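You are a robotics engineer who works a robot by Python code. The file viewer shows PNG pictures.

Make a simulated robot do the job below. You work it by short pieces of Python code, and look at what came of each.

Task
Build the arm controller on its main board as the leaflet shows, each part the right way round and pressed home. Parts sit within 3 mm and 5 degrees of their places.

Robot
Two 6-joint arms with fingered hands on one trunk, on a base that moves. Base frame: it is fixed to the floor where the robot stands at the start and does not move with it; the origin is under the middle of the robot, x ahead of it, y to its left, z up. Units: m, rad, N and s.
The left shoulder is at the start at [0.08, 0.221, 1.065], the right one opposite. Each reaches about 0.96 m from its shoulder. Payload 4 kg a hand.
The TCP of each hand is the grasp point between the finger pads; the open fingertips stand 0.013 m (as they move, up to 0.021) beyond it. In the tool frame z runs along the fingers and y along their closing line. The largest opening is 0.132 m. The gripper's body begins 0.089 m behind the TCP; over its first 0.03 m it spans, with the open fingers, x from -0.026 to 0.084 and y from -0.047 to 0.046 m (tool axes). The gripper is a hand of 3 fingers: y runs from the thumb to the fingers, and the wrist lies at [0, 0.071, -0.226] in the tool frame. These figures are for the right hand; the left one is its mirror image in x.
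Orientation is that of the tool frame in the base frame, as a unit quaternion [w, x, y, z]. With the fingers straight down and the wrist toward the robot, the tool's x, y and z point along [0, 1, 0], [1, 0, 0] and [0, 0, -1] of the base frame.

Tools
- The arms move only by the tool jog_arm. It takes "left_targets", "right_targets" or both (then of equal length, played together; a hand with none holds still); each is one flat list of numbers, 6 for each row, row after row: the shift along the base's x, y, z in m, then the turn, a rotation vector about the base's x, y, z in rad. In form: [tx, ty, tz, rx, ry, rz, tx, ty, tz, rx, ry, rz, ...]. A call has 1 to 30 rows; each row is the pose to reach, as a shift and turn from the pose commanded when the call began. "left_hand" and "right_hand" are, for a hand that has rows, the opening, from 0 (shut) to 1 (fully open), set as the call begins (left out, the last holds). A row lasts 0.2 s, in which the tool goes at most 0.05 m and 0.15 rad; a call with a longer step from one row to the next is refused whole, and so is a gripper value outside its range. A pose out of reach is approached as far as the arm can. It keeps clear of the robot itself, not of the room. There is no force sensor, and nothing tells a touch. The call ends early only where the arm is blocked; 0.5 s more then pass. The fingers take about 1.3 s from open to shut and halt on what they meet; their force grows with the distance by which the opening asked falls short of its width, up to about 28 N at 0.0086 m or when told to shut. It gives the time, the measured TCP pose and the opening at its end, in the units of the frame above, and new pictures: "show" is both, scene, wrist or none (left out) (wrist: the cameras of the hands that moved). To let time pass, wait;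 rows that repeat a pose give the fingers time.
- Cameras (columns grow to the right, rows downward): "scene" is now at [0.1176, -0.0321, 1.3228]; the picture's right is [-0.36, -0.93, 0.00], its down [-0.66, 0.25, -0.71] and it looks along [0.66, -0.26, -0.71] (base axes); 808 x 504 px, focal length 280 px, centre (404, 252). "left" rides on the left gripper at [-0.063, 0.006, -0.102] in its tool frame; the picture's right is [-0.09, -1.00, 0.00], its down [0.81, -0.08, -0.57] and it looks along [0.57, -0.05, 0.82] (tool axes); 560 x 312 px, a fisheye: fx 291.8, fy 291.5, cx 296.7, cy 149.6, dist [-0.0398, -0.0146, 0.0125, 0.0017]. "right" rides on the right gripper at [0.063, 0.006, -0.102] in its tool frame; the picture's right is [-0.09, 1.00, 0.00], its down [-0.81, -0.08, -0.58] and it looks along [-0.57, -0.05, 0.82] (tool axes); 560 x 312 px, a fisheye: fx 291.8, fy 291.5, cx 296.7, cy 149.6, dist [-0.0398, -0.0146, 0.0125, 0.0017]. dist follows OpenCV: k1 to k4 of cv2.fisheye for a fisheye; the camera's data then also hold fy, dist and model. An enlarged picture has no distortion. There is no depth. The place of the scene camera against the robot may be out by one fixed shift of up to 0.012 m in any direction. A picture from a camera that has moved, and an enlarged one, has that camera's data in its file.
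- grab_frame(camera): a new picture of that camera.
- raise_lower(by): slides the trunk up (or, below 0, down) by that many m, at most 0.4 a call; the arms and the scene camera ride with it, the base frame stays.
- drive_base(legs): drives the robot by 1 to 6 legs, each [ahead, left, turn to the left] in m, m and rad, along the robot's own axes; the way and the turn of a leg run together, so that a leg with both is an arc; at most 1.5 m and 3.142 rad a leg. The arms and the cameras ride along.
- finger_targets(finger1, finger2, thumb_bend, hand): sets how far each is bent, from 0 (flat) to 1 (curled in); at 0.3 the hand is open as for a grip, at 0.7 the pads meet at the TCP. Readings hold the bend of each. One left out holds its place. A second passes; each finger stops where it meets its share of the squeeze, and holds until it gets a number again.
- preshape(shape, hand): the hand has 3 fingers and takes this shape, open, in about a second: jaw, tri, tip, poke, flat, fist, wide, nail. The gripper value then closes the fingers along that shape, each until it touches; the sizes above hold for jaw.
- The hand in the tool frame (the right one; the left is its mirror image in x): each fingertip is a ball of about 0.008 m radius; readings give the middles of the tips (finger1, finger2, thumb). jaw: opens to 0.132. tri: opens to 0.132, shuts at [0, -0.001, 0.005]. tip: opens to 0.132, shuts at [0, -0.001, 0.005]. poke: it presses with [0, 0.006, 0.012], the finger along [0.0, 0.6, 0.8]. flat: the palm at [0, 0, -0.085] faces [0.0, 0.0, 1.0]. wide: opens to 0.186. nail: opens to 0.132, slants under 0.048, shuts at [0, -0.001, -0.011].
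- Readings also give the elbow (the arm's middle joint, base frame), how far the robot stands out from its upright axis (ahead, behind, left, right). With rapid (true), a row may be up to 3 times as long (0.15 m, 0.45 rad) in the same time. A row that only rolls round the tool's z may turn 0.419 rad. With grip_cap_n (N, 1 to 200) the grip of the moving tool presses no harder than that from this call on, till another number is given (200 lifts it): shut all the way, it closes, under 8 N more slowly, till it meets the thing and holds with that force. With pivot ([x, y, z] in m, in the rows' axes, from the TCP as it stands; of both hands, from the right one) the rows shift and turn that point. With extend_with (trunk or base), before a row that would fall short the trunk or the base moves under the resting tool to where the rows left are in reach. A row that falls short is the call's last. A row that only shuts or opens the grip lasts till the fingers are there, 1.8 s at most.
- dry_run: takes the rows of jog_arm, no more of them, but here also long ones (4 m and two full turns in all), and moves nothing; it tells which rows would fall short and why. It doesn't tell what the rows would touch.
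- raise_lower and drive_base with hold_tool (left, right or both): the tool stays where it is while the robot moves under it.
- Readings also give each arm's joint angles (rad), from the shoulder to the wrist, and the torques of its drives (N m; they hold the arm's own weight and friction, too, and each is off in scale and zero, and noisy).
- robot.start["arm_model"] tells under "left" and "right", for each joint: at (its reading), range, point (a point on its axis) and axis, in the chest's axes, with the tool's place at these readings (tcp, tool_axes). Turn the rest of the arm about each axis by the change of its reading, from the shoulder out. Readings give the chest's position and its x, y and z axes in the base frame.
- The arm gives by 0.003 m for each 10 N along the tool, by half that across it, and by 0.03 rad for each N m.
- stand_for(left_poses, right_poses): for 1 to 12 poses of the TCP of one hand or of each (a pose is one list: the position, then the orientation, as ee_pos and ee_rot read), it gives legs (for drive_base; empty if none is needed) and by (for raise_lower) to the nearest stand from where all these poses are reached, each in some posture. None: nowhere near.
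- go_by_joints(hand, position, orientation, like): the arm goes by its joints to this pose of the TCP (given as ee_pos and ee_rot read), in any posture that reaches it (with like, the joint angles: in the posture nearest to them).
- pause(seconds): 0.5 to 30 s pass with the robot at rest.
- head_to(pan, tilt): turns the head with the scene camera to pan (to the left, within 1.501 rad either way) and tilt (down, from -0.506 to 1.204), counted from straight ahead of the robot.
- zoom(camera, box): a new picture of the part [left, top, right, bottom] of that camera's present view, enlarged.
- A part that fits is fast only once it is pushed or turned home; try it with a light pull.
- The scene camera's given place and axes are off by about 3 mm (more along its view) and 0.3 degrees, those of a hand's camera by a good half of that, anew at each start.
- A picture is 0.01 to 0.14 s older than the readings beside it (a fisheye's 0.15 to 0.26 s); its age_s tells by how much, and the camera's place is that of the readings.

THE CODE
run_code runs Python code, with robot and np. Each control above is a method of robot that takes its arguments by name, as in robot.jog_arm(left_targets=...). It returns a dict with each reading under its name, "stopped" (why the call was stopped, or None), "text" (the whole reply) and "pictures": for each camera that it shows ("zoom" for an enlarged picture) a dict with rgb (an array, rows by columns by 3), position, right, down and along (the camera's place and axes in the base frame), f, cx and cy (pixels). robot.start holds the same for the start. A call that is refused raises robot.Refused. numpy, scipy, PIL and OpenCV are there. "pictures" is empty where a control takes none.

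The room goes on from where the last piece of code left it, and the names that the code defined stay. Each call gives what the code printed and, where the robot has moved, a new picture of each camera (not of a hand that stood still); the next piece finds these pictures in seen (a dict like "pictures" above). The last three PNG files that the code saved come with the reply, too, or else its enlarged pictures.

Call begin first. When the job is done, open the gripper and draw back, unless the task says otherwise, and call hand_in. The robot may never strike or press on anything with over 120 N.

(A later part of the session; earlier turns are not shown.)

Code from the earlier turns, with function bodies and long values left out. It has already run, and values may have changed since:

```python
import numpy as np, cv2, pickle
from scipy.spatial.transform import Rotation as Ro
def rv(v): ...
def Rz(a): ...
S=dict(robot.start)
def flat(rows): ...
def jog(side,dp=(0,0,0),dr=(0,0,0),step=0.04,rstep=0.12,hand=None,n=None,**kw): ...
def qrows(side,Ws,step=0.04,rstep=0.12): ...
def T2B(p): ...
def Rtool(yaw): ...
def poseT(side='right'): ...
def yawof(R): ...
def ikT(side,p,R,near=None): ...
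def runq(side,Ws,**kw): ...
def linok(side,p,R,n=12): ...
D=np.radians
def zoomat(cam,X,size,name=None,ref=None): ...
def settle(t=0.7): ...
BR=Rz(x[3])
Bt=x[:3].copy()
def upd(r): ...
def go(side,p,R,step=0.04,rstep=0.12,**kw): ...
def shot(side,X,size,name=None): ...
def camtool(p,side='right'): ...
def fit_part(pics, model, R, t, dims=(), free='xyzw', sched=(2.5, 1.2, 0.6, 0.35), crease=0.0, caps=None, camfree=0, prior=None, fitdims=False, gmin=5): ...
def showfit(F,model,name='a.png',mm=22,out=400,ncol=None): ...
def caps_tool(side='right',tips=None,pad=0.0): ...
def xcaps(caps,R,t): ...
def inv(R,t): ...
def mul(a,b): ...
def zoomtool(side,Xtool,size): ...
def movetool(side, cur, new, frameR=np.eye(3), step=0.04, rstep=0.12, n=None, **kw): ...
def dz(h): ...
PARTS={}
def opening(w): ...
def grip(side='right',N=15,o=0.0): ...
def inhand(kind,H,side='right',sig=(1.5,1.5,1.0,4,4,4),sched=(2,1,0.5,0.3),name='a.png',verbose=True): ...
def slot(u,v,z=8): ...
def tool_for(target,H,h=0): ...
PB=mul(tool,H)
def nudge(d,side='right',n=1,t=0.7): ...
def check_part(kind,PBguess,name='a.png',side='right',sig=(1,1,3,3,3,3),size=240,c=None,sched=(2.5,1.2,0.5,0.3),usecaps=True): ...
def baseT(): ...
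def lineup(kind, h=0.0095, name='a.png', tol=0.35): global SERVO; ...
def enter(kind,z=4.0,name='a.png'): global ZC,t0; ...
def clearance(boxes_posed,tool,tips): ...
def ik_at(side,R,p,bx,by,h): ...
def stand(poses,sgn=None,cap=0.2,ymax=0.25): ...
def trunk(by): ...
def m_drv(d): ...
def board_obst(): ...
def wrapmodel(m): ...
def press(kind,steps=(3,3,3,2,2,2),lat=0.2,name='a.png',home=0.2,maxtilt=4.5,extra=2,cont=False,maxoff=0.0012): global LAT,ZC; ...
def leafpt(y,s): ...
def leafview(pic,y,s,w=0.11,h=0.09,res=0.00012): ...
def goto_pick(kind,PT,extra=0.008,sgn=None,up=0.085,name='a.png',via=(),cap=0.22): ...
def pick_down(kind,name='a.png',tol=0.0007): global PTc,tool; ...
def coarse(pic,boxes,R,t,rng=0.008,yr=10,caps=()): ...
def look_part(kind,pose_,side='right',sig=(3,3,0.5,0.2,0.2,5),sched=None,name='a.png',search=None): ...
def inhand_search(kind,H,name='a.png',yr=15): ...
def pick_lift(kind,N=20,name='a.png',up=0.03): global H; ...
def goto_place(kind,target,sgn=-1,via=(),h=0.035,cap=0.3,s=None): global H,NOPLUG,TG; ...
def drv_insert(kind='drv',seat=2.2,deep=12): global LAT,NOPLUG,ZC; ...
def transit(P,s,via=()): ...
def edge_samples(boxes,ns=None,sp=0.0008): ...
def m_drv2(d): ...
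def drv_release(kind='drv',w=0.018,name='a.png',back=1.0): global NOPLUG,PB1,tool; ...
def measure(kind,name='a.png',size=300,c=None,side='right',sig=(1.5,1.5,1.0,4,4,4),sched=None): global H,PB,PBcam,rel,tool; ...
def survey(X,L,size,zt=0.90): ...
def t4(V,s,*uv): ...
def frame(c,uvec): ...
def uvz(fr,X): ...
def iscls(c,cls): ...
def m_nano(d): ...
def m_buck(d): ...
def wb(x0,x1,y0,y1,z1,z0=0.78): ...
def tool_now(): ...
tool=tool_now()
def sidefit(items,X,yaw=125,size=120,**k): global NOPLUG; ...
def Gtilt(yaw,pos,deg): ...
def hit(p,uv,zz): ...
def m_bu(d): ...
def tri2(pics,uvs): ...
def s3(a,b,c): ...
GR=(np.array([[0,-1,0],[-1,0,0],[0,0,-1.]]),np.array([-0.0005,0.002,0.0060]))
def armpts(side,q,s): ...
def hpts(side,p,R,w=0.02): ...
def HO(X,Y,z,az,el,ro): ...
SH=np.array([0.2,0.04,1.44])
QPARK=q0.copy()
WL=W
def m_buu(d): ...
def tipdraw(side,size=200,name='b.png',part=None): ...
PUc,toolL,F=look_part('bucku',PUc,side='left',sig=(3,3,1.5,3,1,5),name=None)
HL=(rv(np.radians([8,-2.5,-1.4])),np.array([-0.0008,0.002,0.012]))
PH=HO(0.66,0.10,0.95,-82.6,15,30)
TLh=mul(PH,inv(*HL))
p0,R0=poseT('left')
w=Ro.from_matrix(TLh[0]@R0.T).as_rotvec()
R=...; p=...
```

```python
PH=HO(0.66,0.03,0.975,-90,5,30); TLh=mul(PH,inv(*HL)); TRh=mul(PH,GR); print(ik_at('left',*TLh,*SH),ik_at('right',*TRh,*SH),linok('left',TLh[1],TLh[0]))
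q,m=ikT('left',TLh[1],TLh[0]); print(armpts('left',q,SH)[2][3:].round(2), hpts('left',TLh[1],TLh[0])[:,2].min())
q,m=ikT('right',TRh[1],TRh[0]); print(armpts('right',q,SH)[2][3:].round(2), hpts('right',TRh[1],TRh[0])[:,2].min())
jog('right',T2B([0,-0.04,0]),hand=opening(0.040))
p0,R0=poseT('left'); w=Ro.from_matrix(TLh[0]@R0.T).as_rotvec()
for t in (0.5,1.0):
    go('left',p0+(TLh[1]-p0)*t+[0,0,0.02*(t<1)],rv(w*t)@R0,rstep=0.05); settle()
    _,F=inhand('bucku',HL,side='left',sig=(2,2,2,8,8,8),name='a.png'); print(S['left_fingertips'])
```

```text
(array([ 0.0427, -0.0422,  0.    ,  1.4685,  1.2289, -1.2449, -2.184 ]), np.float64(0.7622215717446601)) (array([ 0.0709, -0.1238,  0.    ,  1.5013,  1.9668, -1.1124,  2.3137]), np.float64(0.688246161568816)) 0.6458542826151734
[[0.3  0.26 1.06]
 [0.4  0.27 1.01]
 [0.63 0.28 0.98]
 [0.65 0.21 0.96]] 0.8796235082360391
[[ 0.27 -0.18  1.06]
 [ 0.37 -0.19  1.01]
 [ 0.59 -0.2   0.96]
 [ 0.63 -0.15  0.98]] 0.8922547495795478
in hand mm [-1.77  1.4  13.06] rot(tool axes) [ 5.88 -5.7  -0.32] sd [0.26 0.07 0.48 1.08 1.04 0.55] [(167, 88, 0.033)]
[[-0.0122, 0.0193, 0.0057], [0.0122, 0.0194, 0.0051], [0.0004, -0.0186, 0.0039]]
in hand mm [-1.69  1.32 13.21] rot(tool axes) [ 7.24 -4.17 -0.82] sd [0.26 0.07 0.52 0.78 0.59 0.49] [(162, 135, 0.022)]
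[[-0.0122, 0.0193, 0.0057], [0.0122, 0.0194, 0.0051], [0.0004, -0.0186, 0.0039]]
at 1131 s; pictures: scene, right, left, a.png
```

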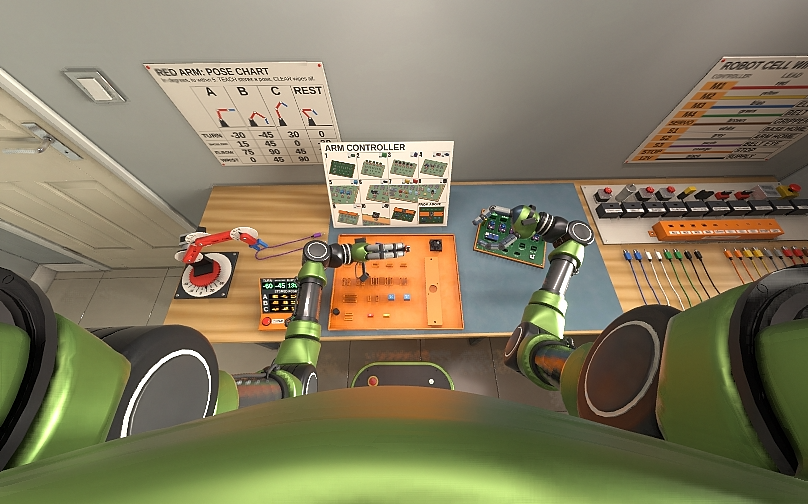

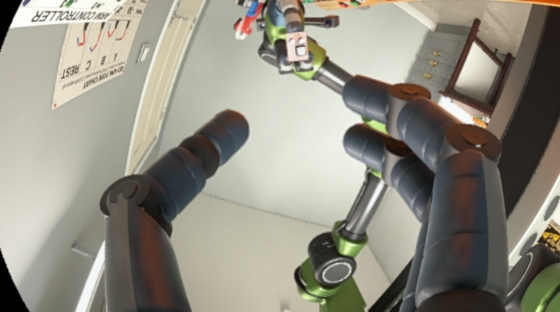

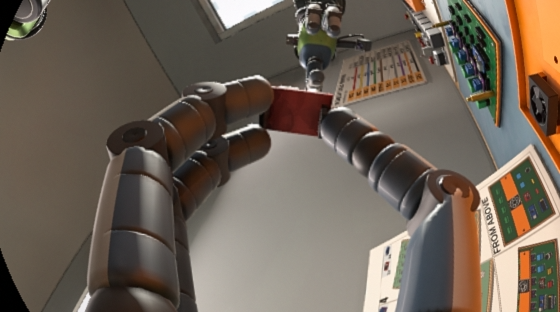

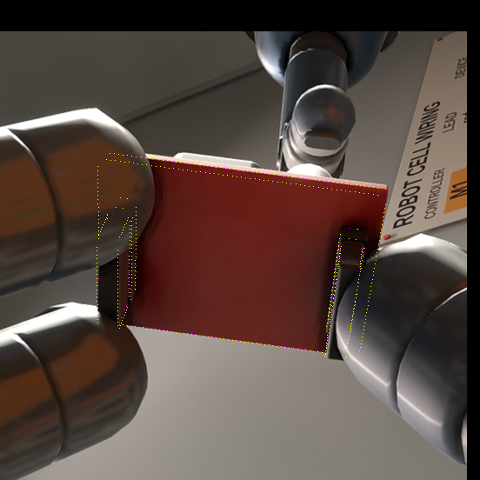

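```python
p,R=poseT('left'); PHc=mul((R,p),HL); PARTS['buck']['G']=GR
T1=mul(PHc,mul(dz(0.04),GR)); go('right',T1[1],T1[0],step=0.02,rstep=0.06); settle()
PHc,tool,F=look_part('buck',PHc,sig=(3,3,3,5,5,5)); print(PHc[0].round(3))
pl=shot('left',PHc[1],220,'b.png')
```

```text
part T [0.6574 0.0276 0.9745] [  2.6 -30.7  83.5] [(191, 44, 0.112)] | tool-grasp mm [ 2.24  0.06 36.68] deg [-0.8  0.8  1.3]
Traceback (most recent call last):
  File "code144", line 3, in <module>
    PHc,tool,F=look_part('buck',PHc,sig=(3,3,3,5,5,5)); print(PHc[0].round(3))
               ~~~~~~~~~^^^^^^^^^^^^^^^^^^^^^^^^^^^^^^
  File "code95", line 30, in look_part
    if F['stat'][0][1]<0.4*F['stat'][0][0]: raise Halt('poor fit')
                                            ^^^^^^^^^^^^^^^^^^^^^^
Halt: poor fit
at 1134 s; pictures: scene, right, a.png
```

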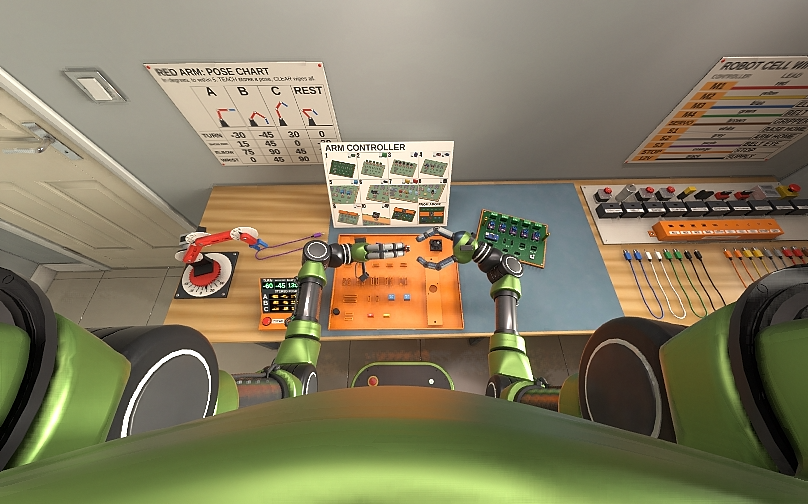

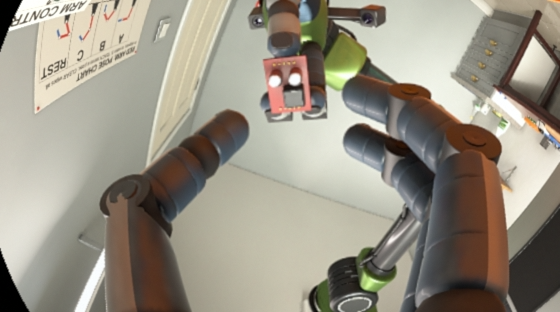

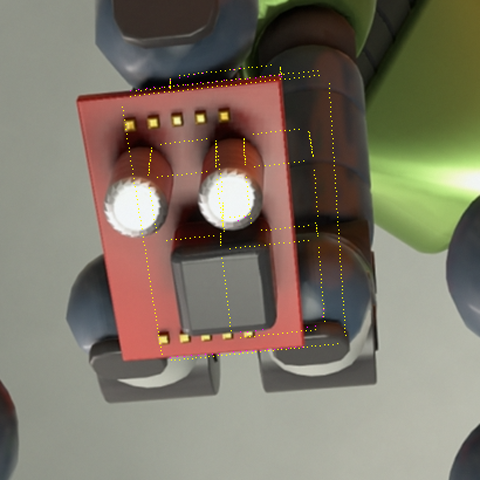

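```python
def relfit(kind,Hg,side='right',rng=0.008,name='a.png',yr=10,sig=(3,3,3,5,5,5),sched=(1.2,0.8,0.5,0.35,0.3)):
    P=PARTS[kind]; pic=camtool(zoomtool(side,Hg[1]+Hg[0][:,2]*P['mid'],P['size']),side); caps=caps_tool(side,pad=0.0005)
    R0,t0_=coarse(pic,P['model'](P['dims']),Hg[0],Hg[1],rng,yr,caps) if rng else Hg
    F=fit_part([pic],P['model'],R0,t0_,dims=P['dims'],free='xyzabw',sched=sched,caps=[caps],prior=(R0,t0_,np.array(sig,float)),crease=P.get('crease',0))
    Hn=(F['R'],F['t']); tl=inv(*Hn); print('part in tool',(F['t']*1e3).round(2),'rot',np.degrees(Ro.from_matrix(F['R']@P['G'][0]).as_rotvec()).round(1),F['stat'],'sd',F['sd'].round(2),'| tool-grasp',((tl[1]-P['G'][1])*1e3).round(2))
    if name: showfit(F,P['model'],name,mm=P.get('mm',24),out=480)
    return Hn,F
p,R=poseT('right'); Hr=mul(inv(R,p),PHc); print(Hr[1]*1e3)
Hr,F=relfit('buck',Hr)
pl=shot('left',PHc[1],260,'b.png')
```

```text
[ 3.6495 -0.6498 44.231 ]
part in tool [ 3.1  -3.78 42.57] rot [-2.   2.3 -0.9] [(195, 99, 0.051)] sd [0.2  0.05 0.5  0.51 0.49 0.14] | tool-grasp [-4.72 -0.53 36.5 ]
at 1134 s; pictures: a.png, b.png
```

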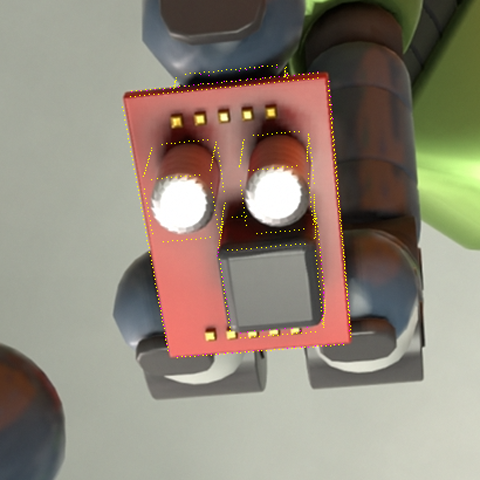

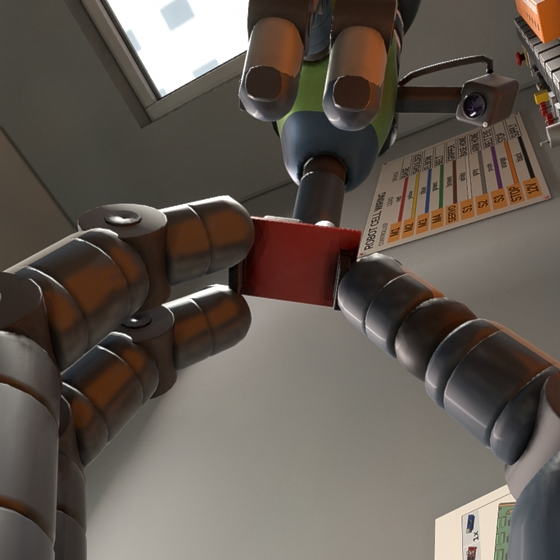

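```python
GH=(Rz(D(-8))@GR[0],np.array([-0.0005,-0.0015,0.0053])); PARTS['buck']['G']=GH
jog('right',hand=opening(0.050),grip_cap_n=10); settle(0.5); print(S['right_bend'],S['right_fingertips'])
def relmove(Hr,Gt,side='right',step=0.008):
    p,R=poseT(side); new=mul(mul((R,p),Hr),Gt); movetool(side,(R,p),new,step=step,rstep=0.05); settle(); return inv(*Gt)
Hr=relmove(Hr,mul(dz(0.018),GH)); Hr,F=relfit('buck',Hr,rng=0.003,yr=2.5)
def handgap(Hr):
    # least distance between the two hands' fingers, through the part as seen from each
    A=xcaps(caps_tool('left'),*inv(*HL)); B=xcaps(caps_tool('right'),*inv(*Hr)); out=np.zeros((3,3))
    for i in range(3):
        for j in range(3):
            a=A[3*i]; b=B[3*j]; t=np.linspace(0,1,10)[:,None]; out[i,j]=np.linalg.norm((a[0]+(a[1]-a[0])*t)[:,None]-(b[0]+(b[1]-b[0])*t)[None],axis=2).min()*1e3
    return out.round(1)
print(handgap(inv(*GH)))
```

```text
[0.55, 0.55, 0.55] [[0.0118, 0.0329, 0.0055], [-0.0116, 0.0328, 0.0049], [0.0001, -0.0342, 0.005]]
part in tool [-1.04  0.38 23.21] rot [-0.5  0.4  0.2] [(196, 130, 0.051)] sd [0.18 0.03 0.35 0.49 0.4  0.14] | tool-grasp [ 0.53  0.3  17.91]
[[34.3 21.1 51.4]
 [54.1 44.8 32.8]
 [38.7 49.1 35.8]]
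at 1137 s; pictures: scene, right, a.png
```

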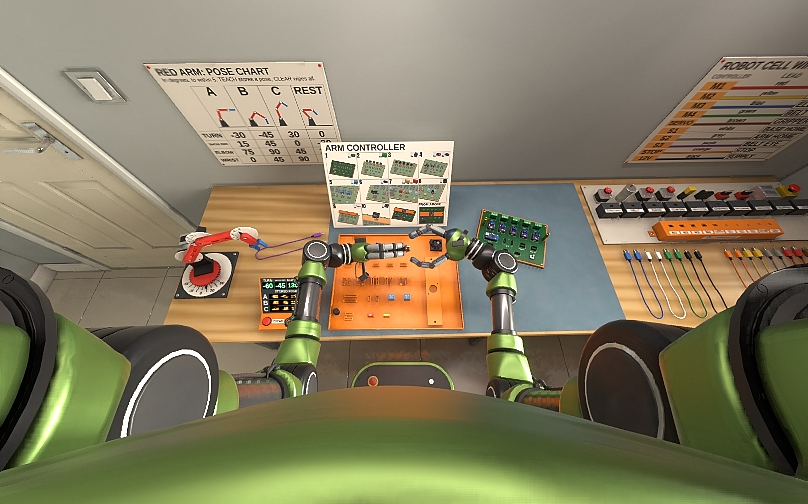

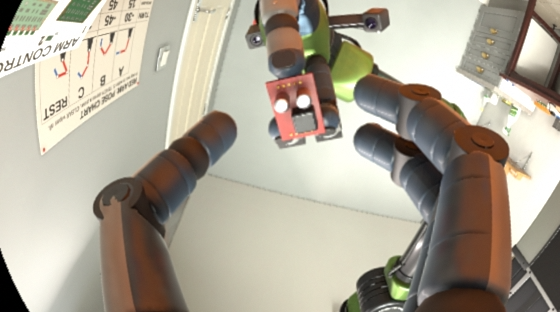

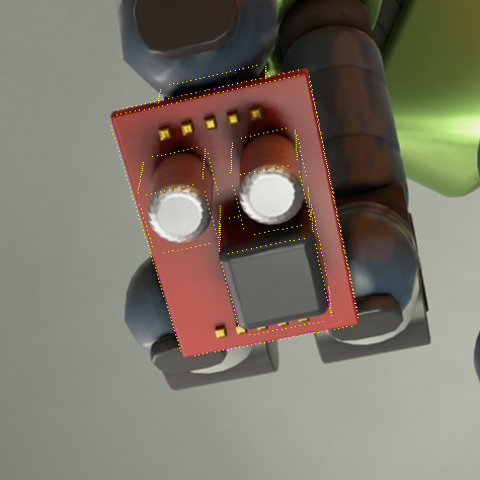

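```python
Hr=relmove(Hr,GH,step=0.005); Hr,F=relfit('buck',Hr,rng=0.002,yr=2.5); print(handgap(Hr))
_,F=inhand('bucku',HL,side='left',sig=(2,2,2,8,8,8),name=None)
pl=shot('left',PHc[1],260,'b.png'); z=zoomat('scene',PHc[1],50,'c.png')
```

```text
part in tool [-2.29  0.24  5.53] rot [-0.5 -0.2 -0.4] [(197, 121, 0.049)] sd [0.18 0.03 0.3  0.53 0.37 0.14] | tool-grasp [ 0.36 -0.77  0.24]
[[34.5 20.6 52.2]
 [54.1 44.3 33.9]
 [38.2 48.3 35.8]]
in hand mm [-2.41  1.32 12.46] rot(tool axes) [10.11 -1.59 -1.8 ] sd [0.33 0.08 0.68 0.72 0.84 0.59] [(157, 125, 0.048)]
at 1139 s; pictures: scene, right, a.png, b.png, c.png
```

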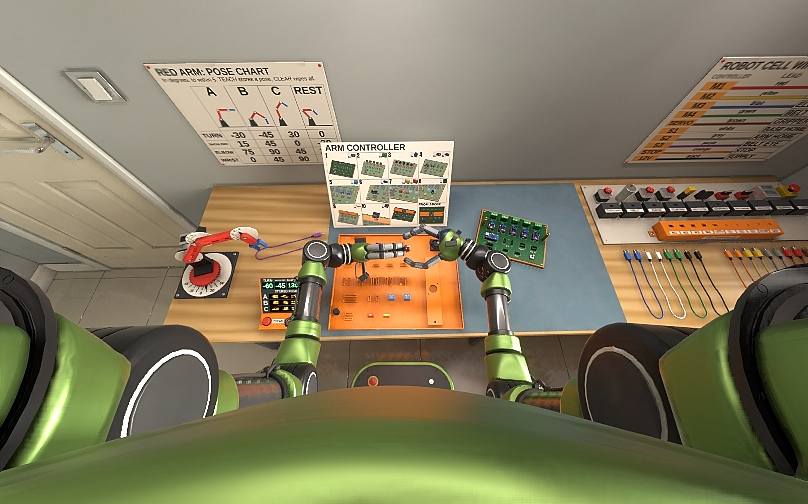

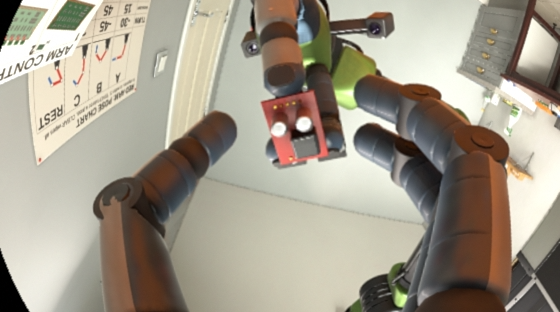

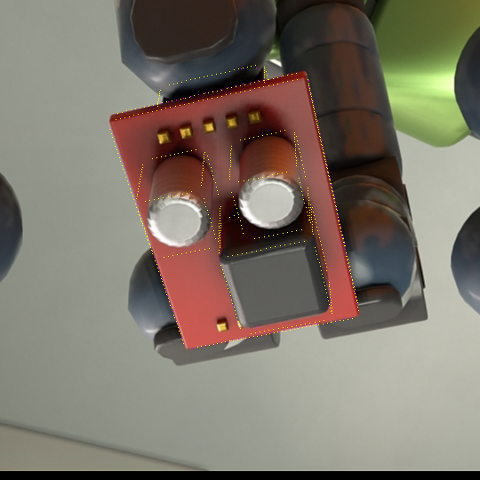

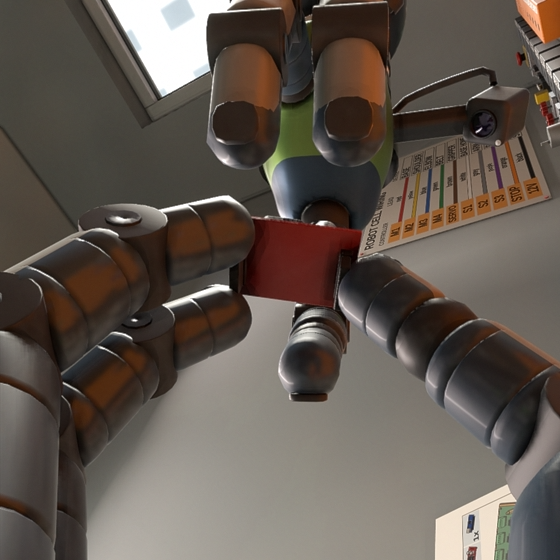

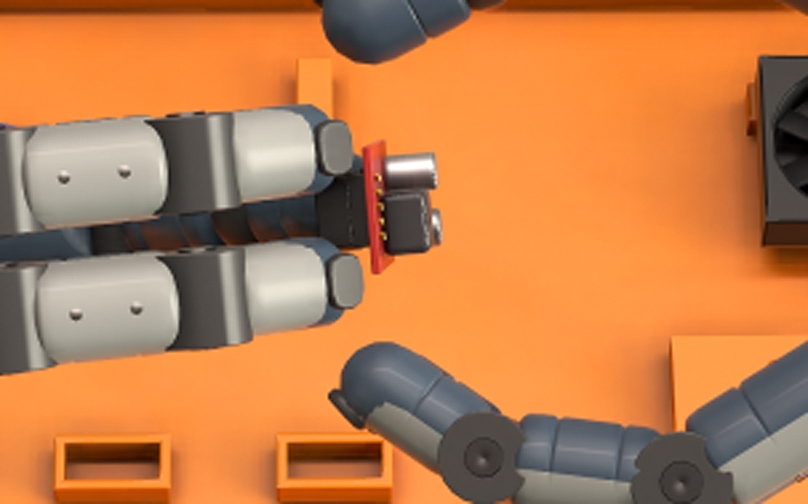

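```python
upd(robot.finger_targets(hand='right',finger1=0.615,thumb_bend=0.605)); settle(0.5); print(S['right_bend'],S['right_fingertips'])
Hr,F=relfit('buck',Hr,rng=0,name='b.png'); z=zoomat('scene',PHc[1],50,'c.png'); print(handgap(Hr))
```

```text
[0.61, 0.55, 0.6] [[0.0124, 0.0238, 0.0051], [-0.0116, 0.0328, 0.0049], [0.0, -0.0259, 0.0041]]
part in tool [-2.33  0.22  5.68] rot [-0.8 -0.2 -0.4] [(197, 127, 0.069)] sd [0.19 0.03 0.31 0.51 0.38 0.14] | tool-grasp [ 0.3 -0.8  0.4]
[[31.4 20.7 44.8]
 [47.9 44.4 28.8]
 [29.4 48.3 29.4]]
at 1140 s; pictures: scene, right, b.png, c.png
```

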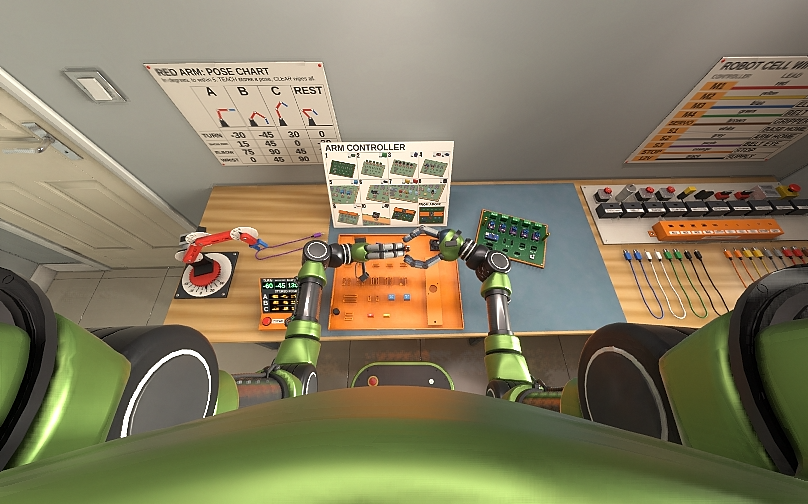

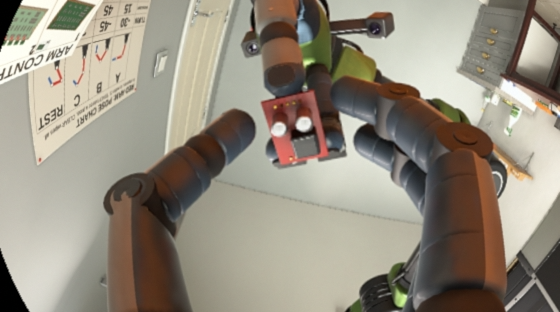

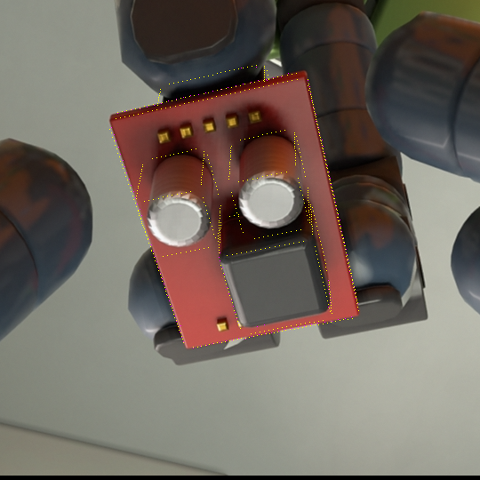

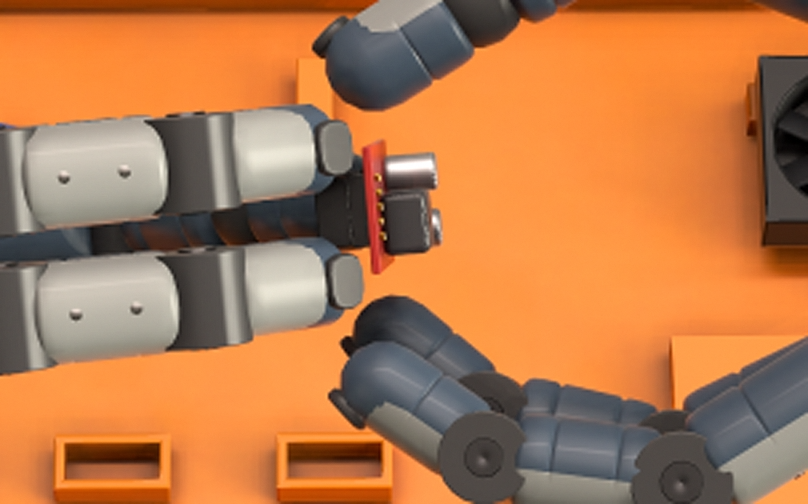

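```python
upd(robot.finger_targets(hand='right',finger1=0.72,thumb_bend=0.72)); settle(0.7); print(S['right_bend'],S['right_fingertips'],S['left_fingertips'])
Hr,F=relfit('buck',Hr,rng=0.002,yr=5,name='b.png'); z=zoomat('scene',PHc[1],50,'c.png'); print(handgap(Hr))
```

```text
[0.64, 0.55, 0.67] [[0.0116, 0.0176, 0.0058], [-0.0116, 0.0328, 0.0049], [0.0006, -0.0162, 0.0063]] [[-0.0122, 0.0193, 0.0057], [0.0122, 0.0194, 0.0051], [0.0004, -0.0186, 0.0039]]
part in tool [-2.1   1.91  5.78] rot [ 1.1 -0.7 -0.1] [(189, 102, 0.036)] sd [0.24 0.03 0.41 0.51 0.42 0.17] | tool-grasp [ 2.22 -0.79  0.47]
[[29.2 19.7 37.2]
 [42.  43.  24.1]
 [22.2 47.2 23.3]]
at 1142 s; pictures: scene, right, b.png, c.png
```

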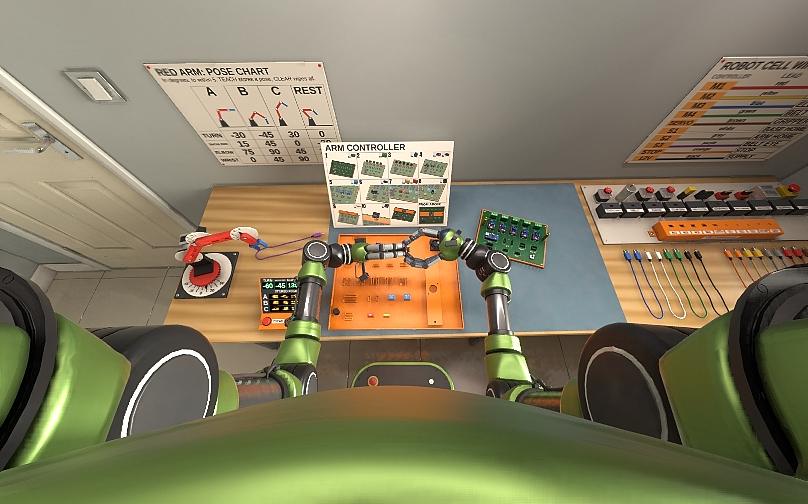

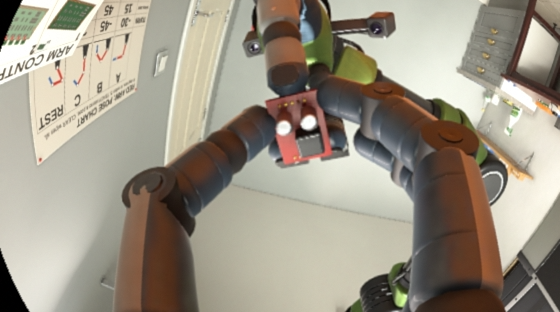

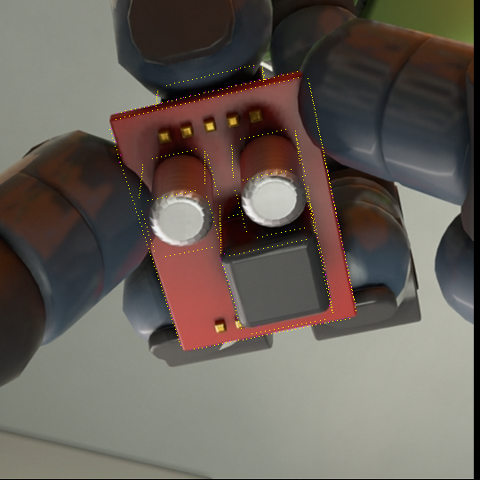

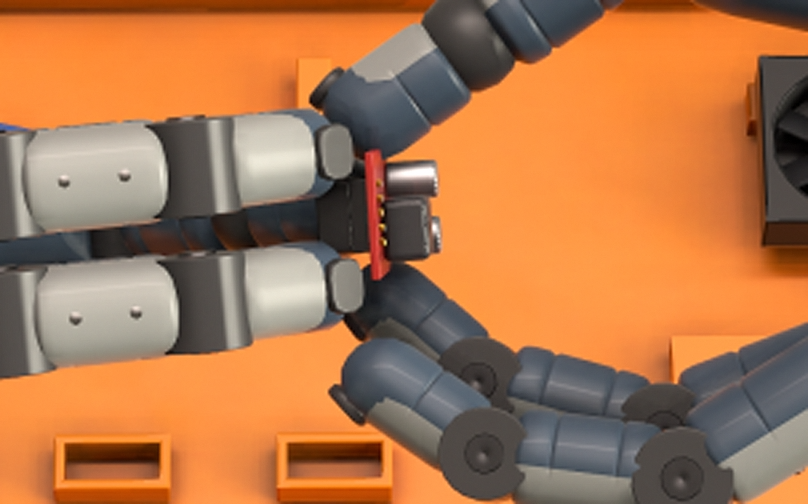

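```python
jog('left',hand=opening(0.052))
upd(robot.finger_targets(hand='right',finger2=0.72)); settle(0.7); print(S['right_bend'],S['right_fingertips'],S['left_fingertips'])
Hr,F=relfit('buck',Hr,rng=0.005,yr=15,name='b.png'); z=zoomat('scene',PHc[1],50,'c.png')
```

```text
[0.64, 0.61, 0.68] [[0.0121, 0.0182, 0.0059], [-0.012, 0.0219, 0.0058], [0.0007, -0.0139, 0.0045]] [[-0.0122, 0.0344, 0.0057], [0.0114, 0.034, 0.0049], [-0.0009, -0.035, 0.0041]]
part in tool [-2.27  3.07  6.18] rot [ 1.8 -2.6 -1.6] [(182, 86, 0.091)] sd [0.27 0.06 0.45 0.66 0.48 0.24] | tool-grasp [ 3.39 -1.    0.87]
at 1146 s; pictures: scene, left, b.png, c.png
```

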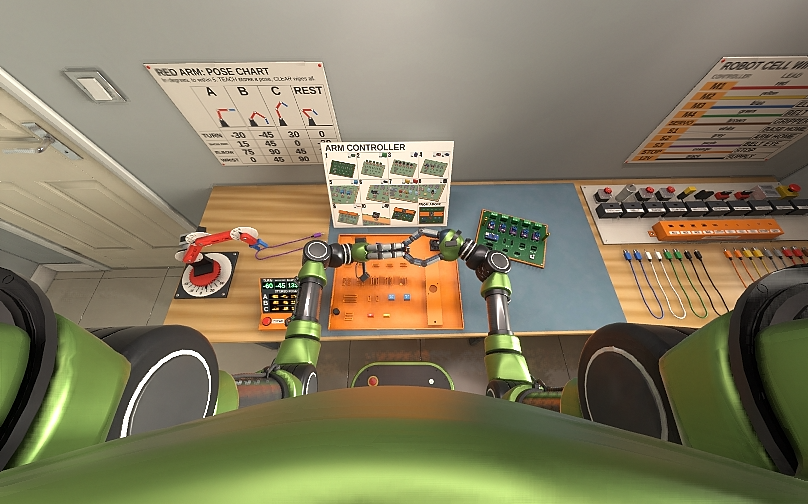

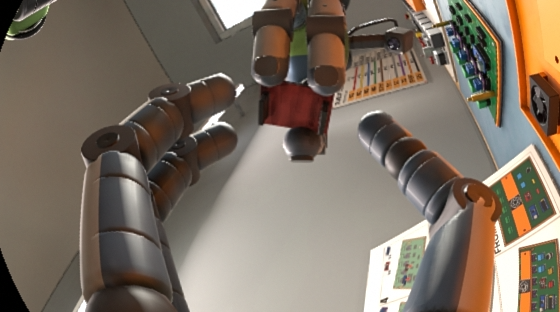

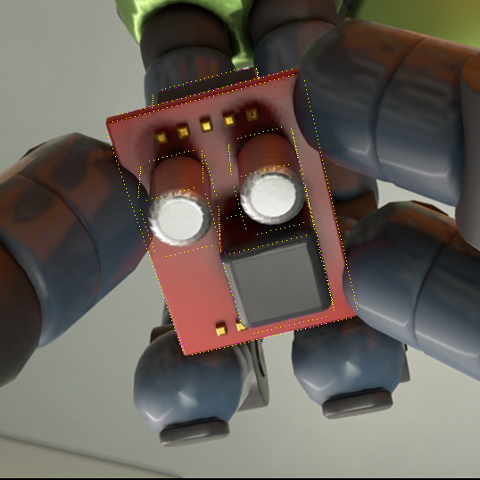

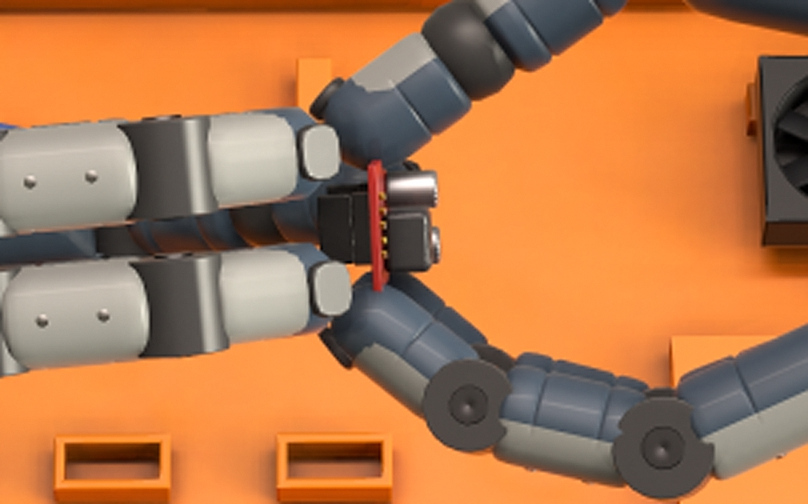

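```python
p,R=poseT('left'); go('left',p-R[:,2]*0.05,R,step=0.012); go('left',p-R[:,2]*0.06+[0,0,0.08],R,step=0.03)
s=np.r_[baseT()[:2],S['chest position'][2]]; q0=np.array(S['left_joint angles']); W=[np.array([0.2,0.05,0,2.3,0.5,-1.4,-2.2]),np.array([0.6,0.1,0,2.4,-0.2,-1.4,-1.6]),WL[0],QPARK]
for qa,qb in zip([q0]+W[:-1],W):
    for t in (0.33,0.66,1):
        p,R,pts=armpts('left',qa+(qb-qa)*t,s); P=hpts('left',p,R,0.03); print(p.round(2),'zmin %.2f'%P[:,2].min(),'Y %.2f %.2f'%(P[:,1].min(),P[:,1].max()),'wrist',pts[5].round(2))
Hr,F=relfit('buck',Hr,rng=0,name='b.png')
```

```text
[0.69 0.11 1.06] zmin 0.99 Y 0.08 0.34 wrist [0.64 0.33 1.13]
[0.71 0.14 1.1 ] zmin 1.04 Y 0.11 0.35 wrist [0.63 0.33 1.21]
[0.73 0.18 1.16] zmin 1.12 Y 0.15 0.35 wrist [0.6  0.33 1.28]
[0.76 0.28 1.17] zmin 1.13 Y 0.24 0.39 wrist [0.58 0.37 1.29]
[0.76 0.39 1.18] zmin 1.15 Y 0.33 0.48 wrist [0.56 0.4  1.31]
[0.73 0.51 1.21] zmin 1.17 Y 0.38 0.59 wrist [0.53 0.44 1.32]
[0.69 0.58 1.23] zmin 1.17 Y 0.41 0.65 wrist [0.51 0.47 1.32]
[0.64 0.65 1.24] zmin 1.17 Y 0.45 0.69 wrist [0.48 0.5  1.32]
[0.58 0.71 1.26] zmin 1.18 Y 0.48 0.74 wrist [0.45 0.52 1.32]
[0.51 0.73 1.24] zmin 1.16 Y 0.50 0.76 wrist [0.4  0.53 1.29]
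[0.43 0.75 1.21] zmin 1.13 Y 0.51 0.78 wrist [0.35 0.53 1.26]
[0.34 0.75 1.17] zmin 1.09 Y 0.51 0.78 wrist [0.31 0.52 1.24]
part in tool [-2.75  3.1   7.11] rot [ 1.6 -3.1 -2. ] [(177, 104, 0.045)] sd [0.19 0.05 0.32 0.6  0.37 0.2 ] | tool-grasp [ 3.33 -1.4   1.86]
at 1148 s; pictures: scene, left, b.png
```

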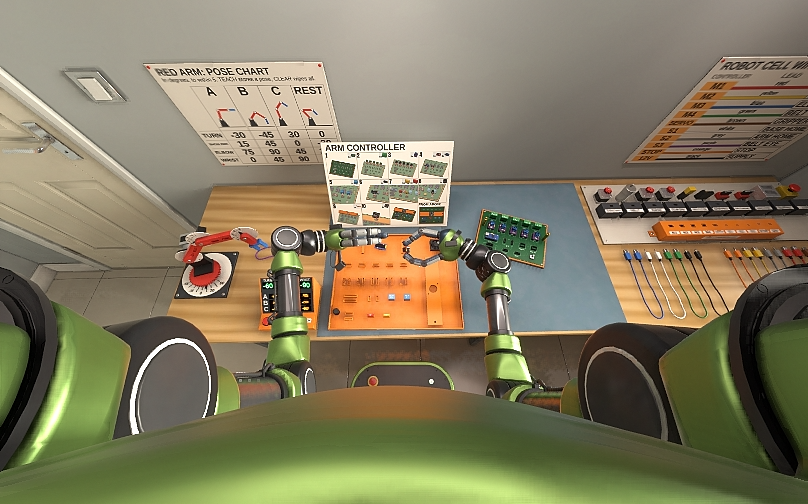

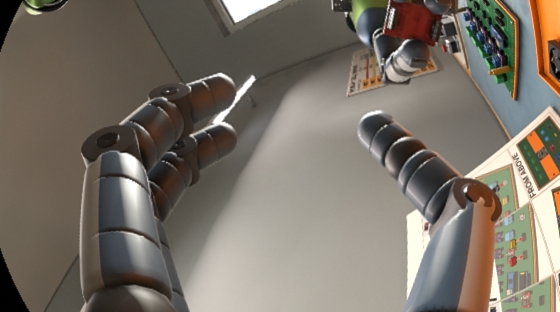

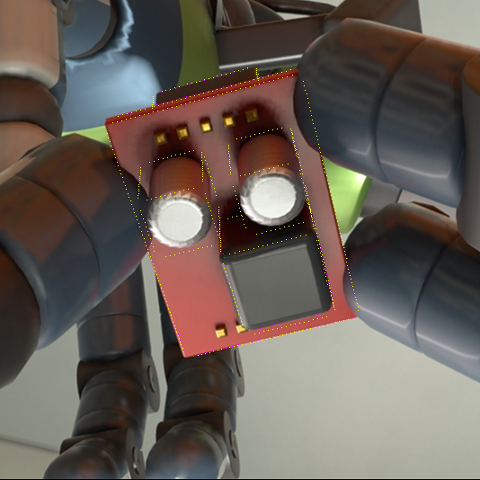

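```python
H=Hr
upd(robot.jog_arm(left_targets=flat(qrows('left',[W[0]]))))
pt=np.array([0.66,0.03,0.85]); Rt=Rtool(D(225)); print(linok('right',pt+[0,0,0.06],Rt),ikT('right',pt,Rt))
go('right',pt+[0,0,0.06],Rt,rstep=0.07); go('right',pt,Rt,step=0.015); settle()
H,F=relfit('buck',H,rng=0,name=None); print(S['right_fingertips'])
print(runq('left',W[1:],left_hand=1.0)); settle(4)
H,F=relfit('buck',H,rng=0,name='b.png'); print(S['right_fingertips'])
```

```text
0.1973933127086238 (array([-0.4507, -0.0408,  0.    ,  1.7591,  0.2459, -1.0569,  2.7596]), np.float64(0.24237899070439273))
part in tool [-2.66  3.02  7.06] rot [ 1.5 -3.3 -1.3] [(177, 109, 0.052)] sd [0.16 0.04 0.27 0.57 0.34 0.16] | tool-grasp [ 3.31 -1.24  1.82]
[[0.0121, 0.0182, 0.0059], [-0.012, 0.0219, 0.0058], [0.0007, -0.0139, 0.0045]]
True
part in tool [-2.68  3.04  7.07] rot [ 1.6 -3.3 -1.2] [(177, 110, 0.049)] sd [0.16 0.04 0.26 0.57 0.33 0.16] | tool-grasp [ 3.33 -1.25  1.83]
[[0.0121, 0.0182, 0.0059], [-0.012, 0.0219, 0.0058], [0.0007, -0.0139, 0.0045]]
at 1170 s; pictures: scene, right, left, b.png
```

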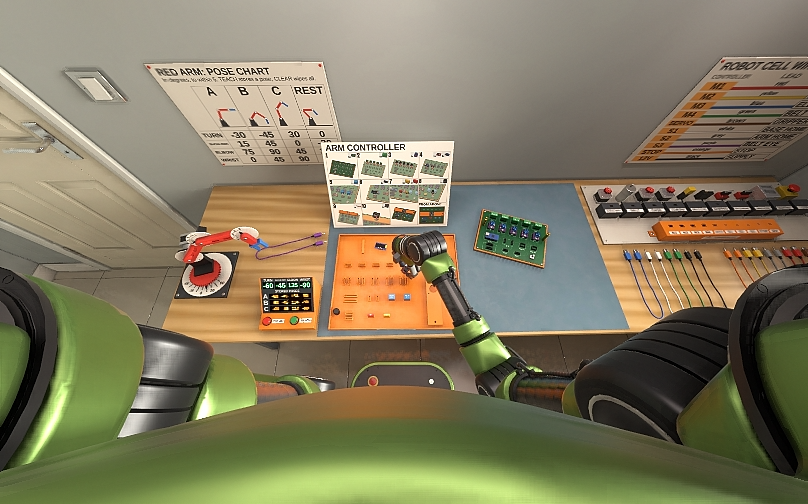

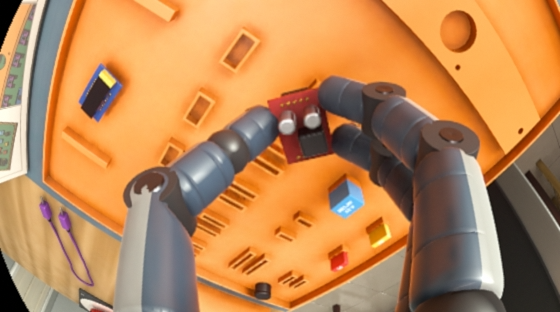

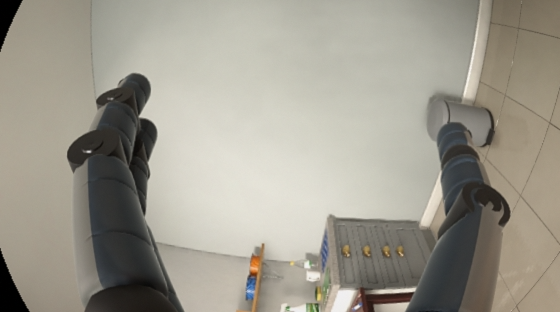

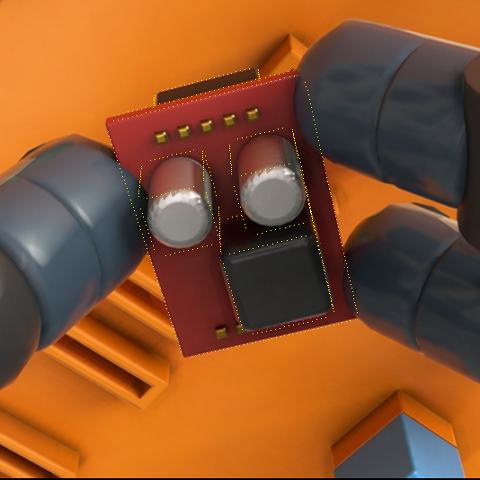

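```python
QS=[0.04,0.12]
def runq(side,Ws,**kw):
    for w in Ws:
        for it in range(12):
            rows=qrows(side,[w],*QS)
            r=upd(robot.jog_arm(**{side+'_targets':flat(rows[:30])},**kw))
            if r['stopped']: return False
            if len(rows)<=30: break
    return True
TG=slot(-10,-28); ps=[mul((BR,Bt),tool_for(TG,H,k)) for k in(0,0.04,0.08)]
print(np.degrees(yawof(ps[0][0])),stand(ps,1),stand(ps,1,ymax=0.33),stand(ps,-1))
print('clearance',[clearance(board_obst(),tool_for(TG,H,k),S['right_fingertips']) for k in(0.015,0.008,0.003)])
print('no board',[clearance([o for o in board_obst() if o[0]!='board'],tool_for(TG,H,k),S['right_fingertips']) for k in(0.015,0.008,0.003)])
```

```text
153.61589788252837 [0.059 0.2   0.24  1.46 ] [0.1706 0.2    0.32   1.37  ] [ 0.2282  0.2    -0.04    1.43  ]
clearance [(np.float64(8.8), 'drv0', 7), (np.float64(3.2), 'drv0', 7), (np.float64(0.4), 'drv0', 7)]
no board [(np.float64(8.8), 'drv0', 7), (np.float64(3.2), 'drv0', 7), (np.float64(0.4), 'drv0', 7)]
at 1170 s; pictures: none, as the robot has not moved
```

```python
QS[:]=[0.02,0.08]
goto_place('buck',slot(-10,-28),sgn=-1,s=np.array([0.2,-0.04,1.44]))
measure('buck','both')
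```

```text
stand [ 0.2  -0.04  1.44] 0.24
path arm 0 0.006
clearance [(np.float64(8.9), 'drv0', 7), (np.float64(1.4), 'drv0', 7), (np.float64(-1.0), 'drv0', 7)]
board: n 480 inl 467 res 0.008 shift mm [ 0.7 -0.3  0.2] rot [-0.06 -0.02 -0.03]
in hand [-2.62  3.06  7.09] [ 1.3 -3.8 -1.2] sd [0.18 0.05 0.33 0.73 0.39 0.17] [(175, 99, 0.052)] >> seat [ 0.08 -0.91 35.41] ypr [-0.03 -0.13 -0.33]
at 1189 s; pictures: scene, right, left, b.png, a.png
```

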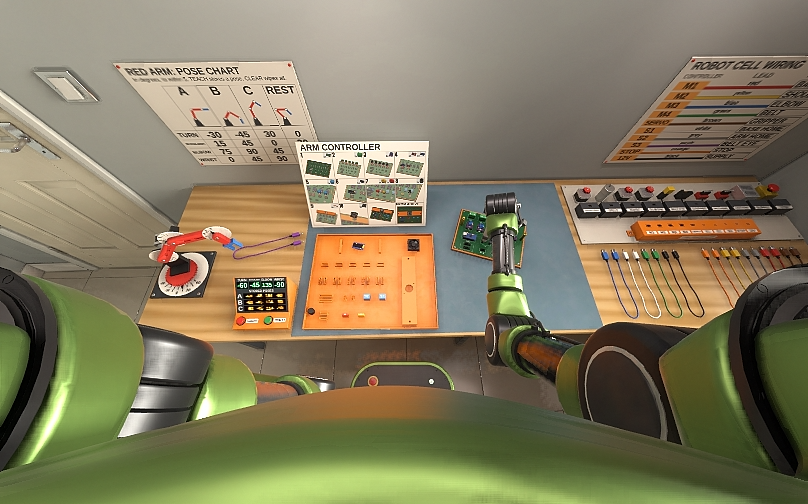

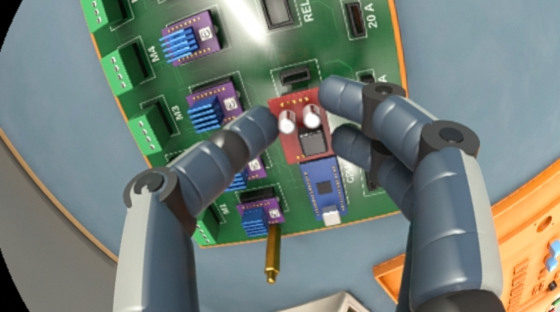

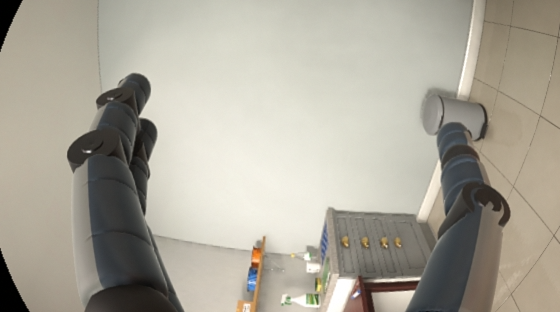

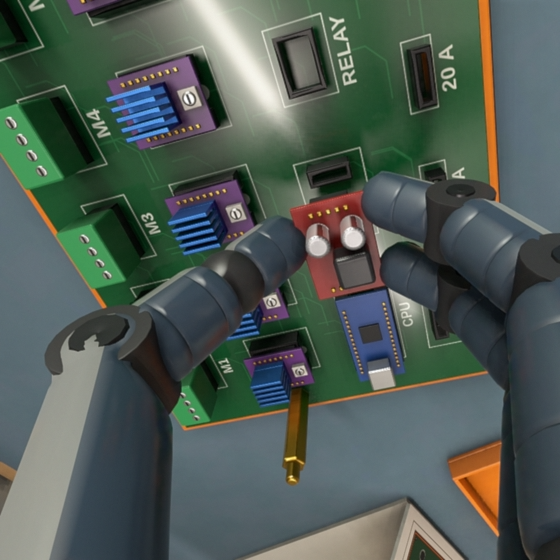

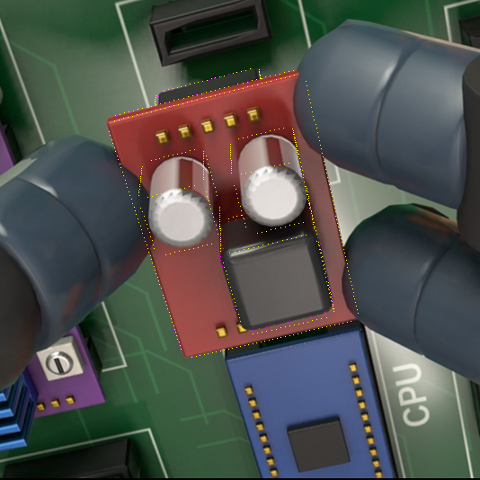

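```python
lineup('buck',h=0.0115,name='b.png'); enter('buck',z=6.0,name='a.png')
```

```text
board: n 479 inl 466 res 0.009 shift mm [ 0.7 -0.3  0.2] rot [-0.06 -0.02 -0.03]
in hand [-2.66  3.05  7.18] [ 1.6 -3.9 -1.3] sd [0.17 0.05 0.31 0.72 0.38 0.17] [(174, 100, 0.046)] >> seat [ 0.1  -0.88 35.33] ypr [ 0.01 -0.39 -0.29]
  at [-0.61 -0.14 13.2 ] ypr [-0.    0.43  0.04]
  at [-0.08  0.55 10.85] ypr [0.01 0.6  0.07]
aim centre [-0.03  0.18 11.28]
enter seat [0.34 0.43 5.74] ypr [ 0.1  0.1 -0.5] tool [-24.8   8.   20.7] H [-2.4  3.   6.9] F [-0.3 -1.2 -0.4]
at 1195 s; pictures: scene, right, a.png
```

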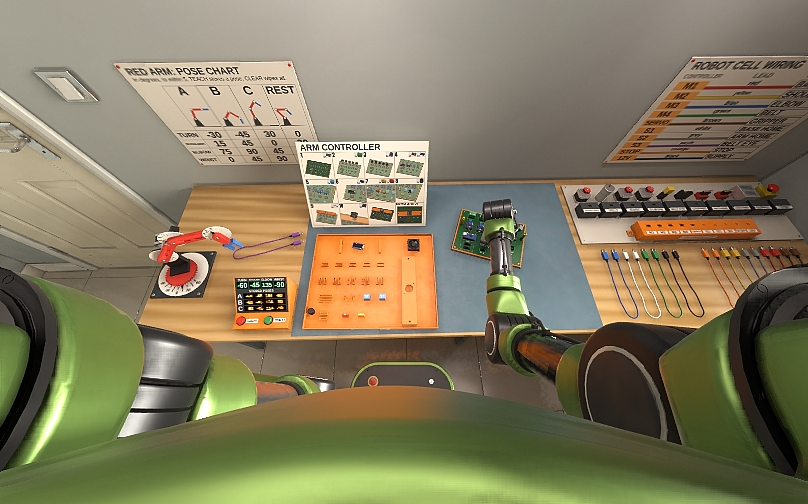

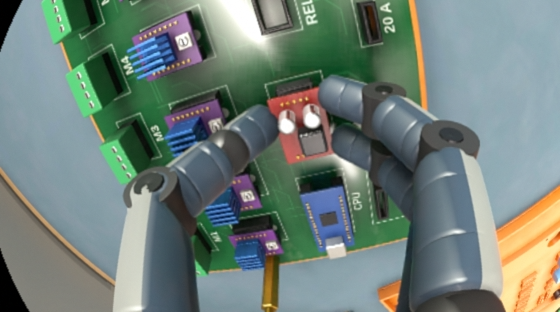

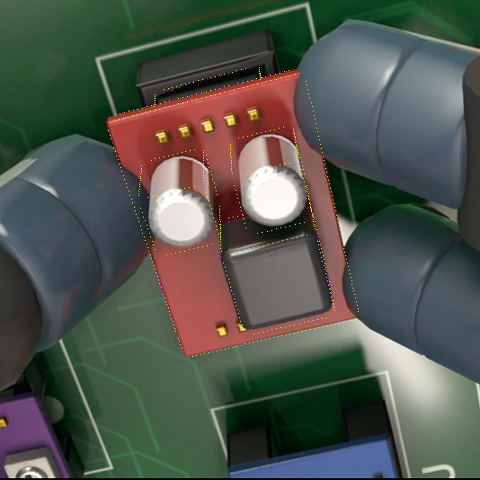

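```python
NOPLUG=True; press('buck',steps=(2.4,),lat=0.0,home=-9,name='a.png')
print(clearance(board_obst(),tool,S['right_fingertips']))
```

```text
cmd 3.6 seat [-0.07  0.32  4.27] ypr [ 0.1  0.7 -0.5] tool [-25.1   8.   18.9] H [-2.2  3.1  6.6] F [-0.6  0.  -0.9]
(np.float64(0.7), 'drv0', 7)
at 1196 s; pictures: scene, a.png
```

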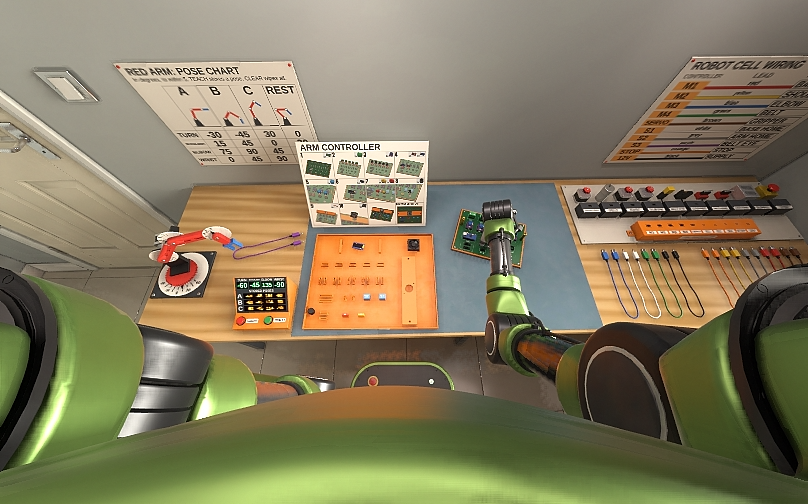

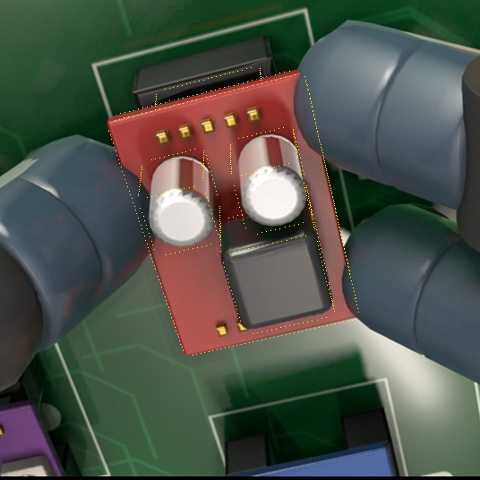

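```python
upd(robot.finger_targets(hand='right',finger1=0.59,finger2=0.575,thumb_bend=0.66)); settle(0.5); print(S['right_bend'],S['right_fingertips'])
nudge((0,0,6),n=3); nudge((0,0,22),n=2); jog('right',hand=opening(0.034),grip_cap_n=200); settle()
PB1,tool,F=check_part('buck',PB)
```

```text
[0.59, 0.57, 0.65] [[0.0115, 0.0256, 0.0063], [-0.0117, 0.0299, 0.005], [-0.0001, -0.0154, 0.003]]
board: n 406 inl 401 res 0.007 shift mm [ 0.2 -0.6  0.8] rot [-0.02  0.   -0.05]
>> seat err [-0.07  0.26  2.28] ypr [0.15 0.81 1.03] [(178, 106, 0.035)] sd [0.05 0.15 0.36 0.66 0.76 0.15] | tool [-24.54   7.87  46.14]
at 1203 s; pictures: scene, right, a.png
```

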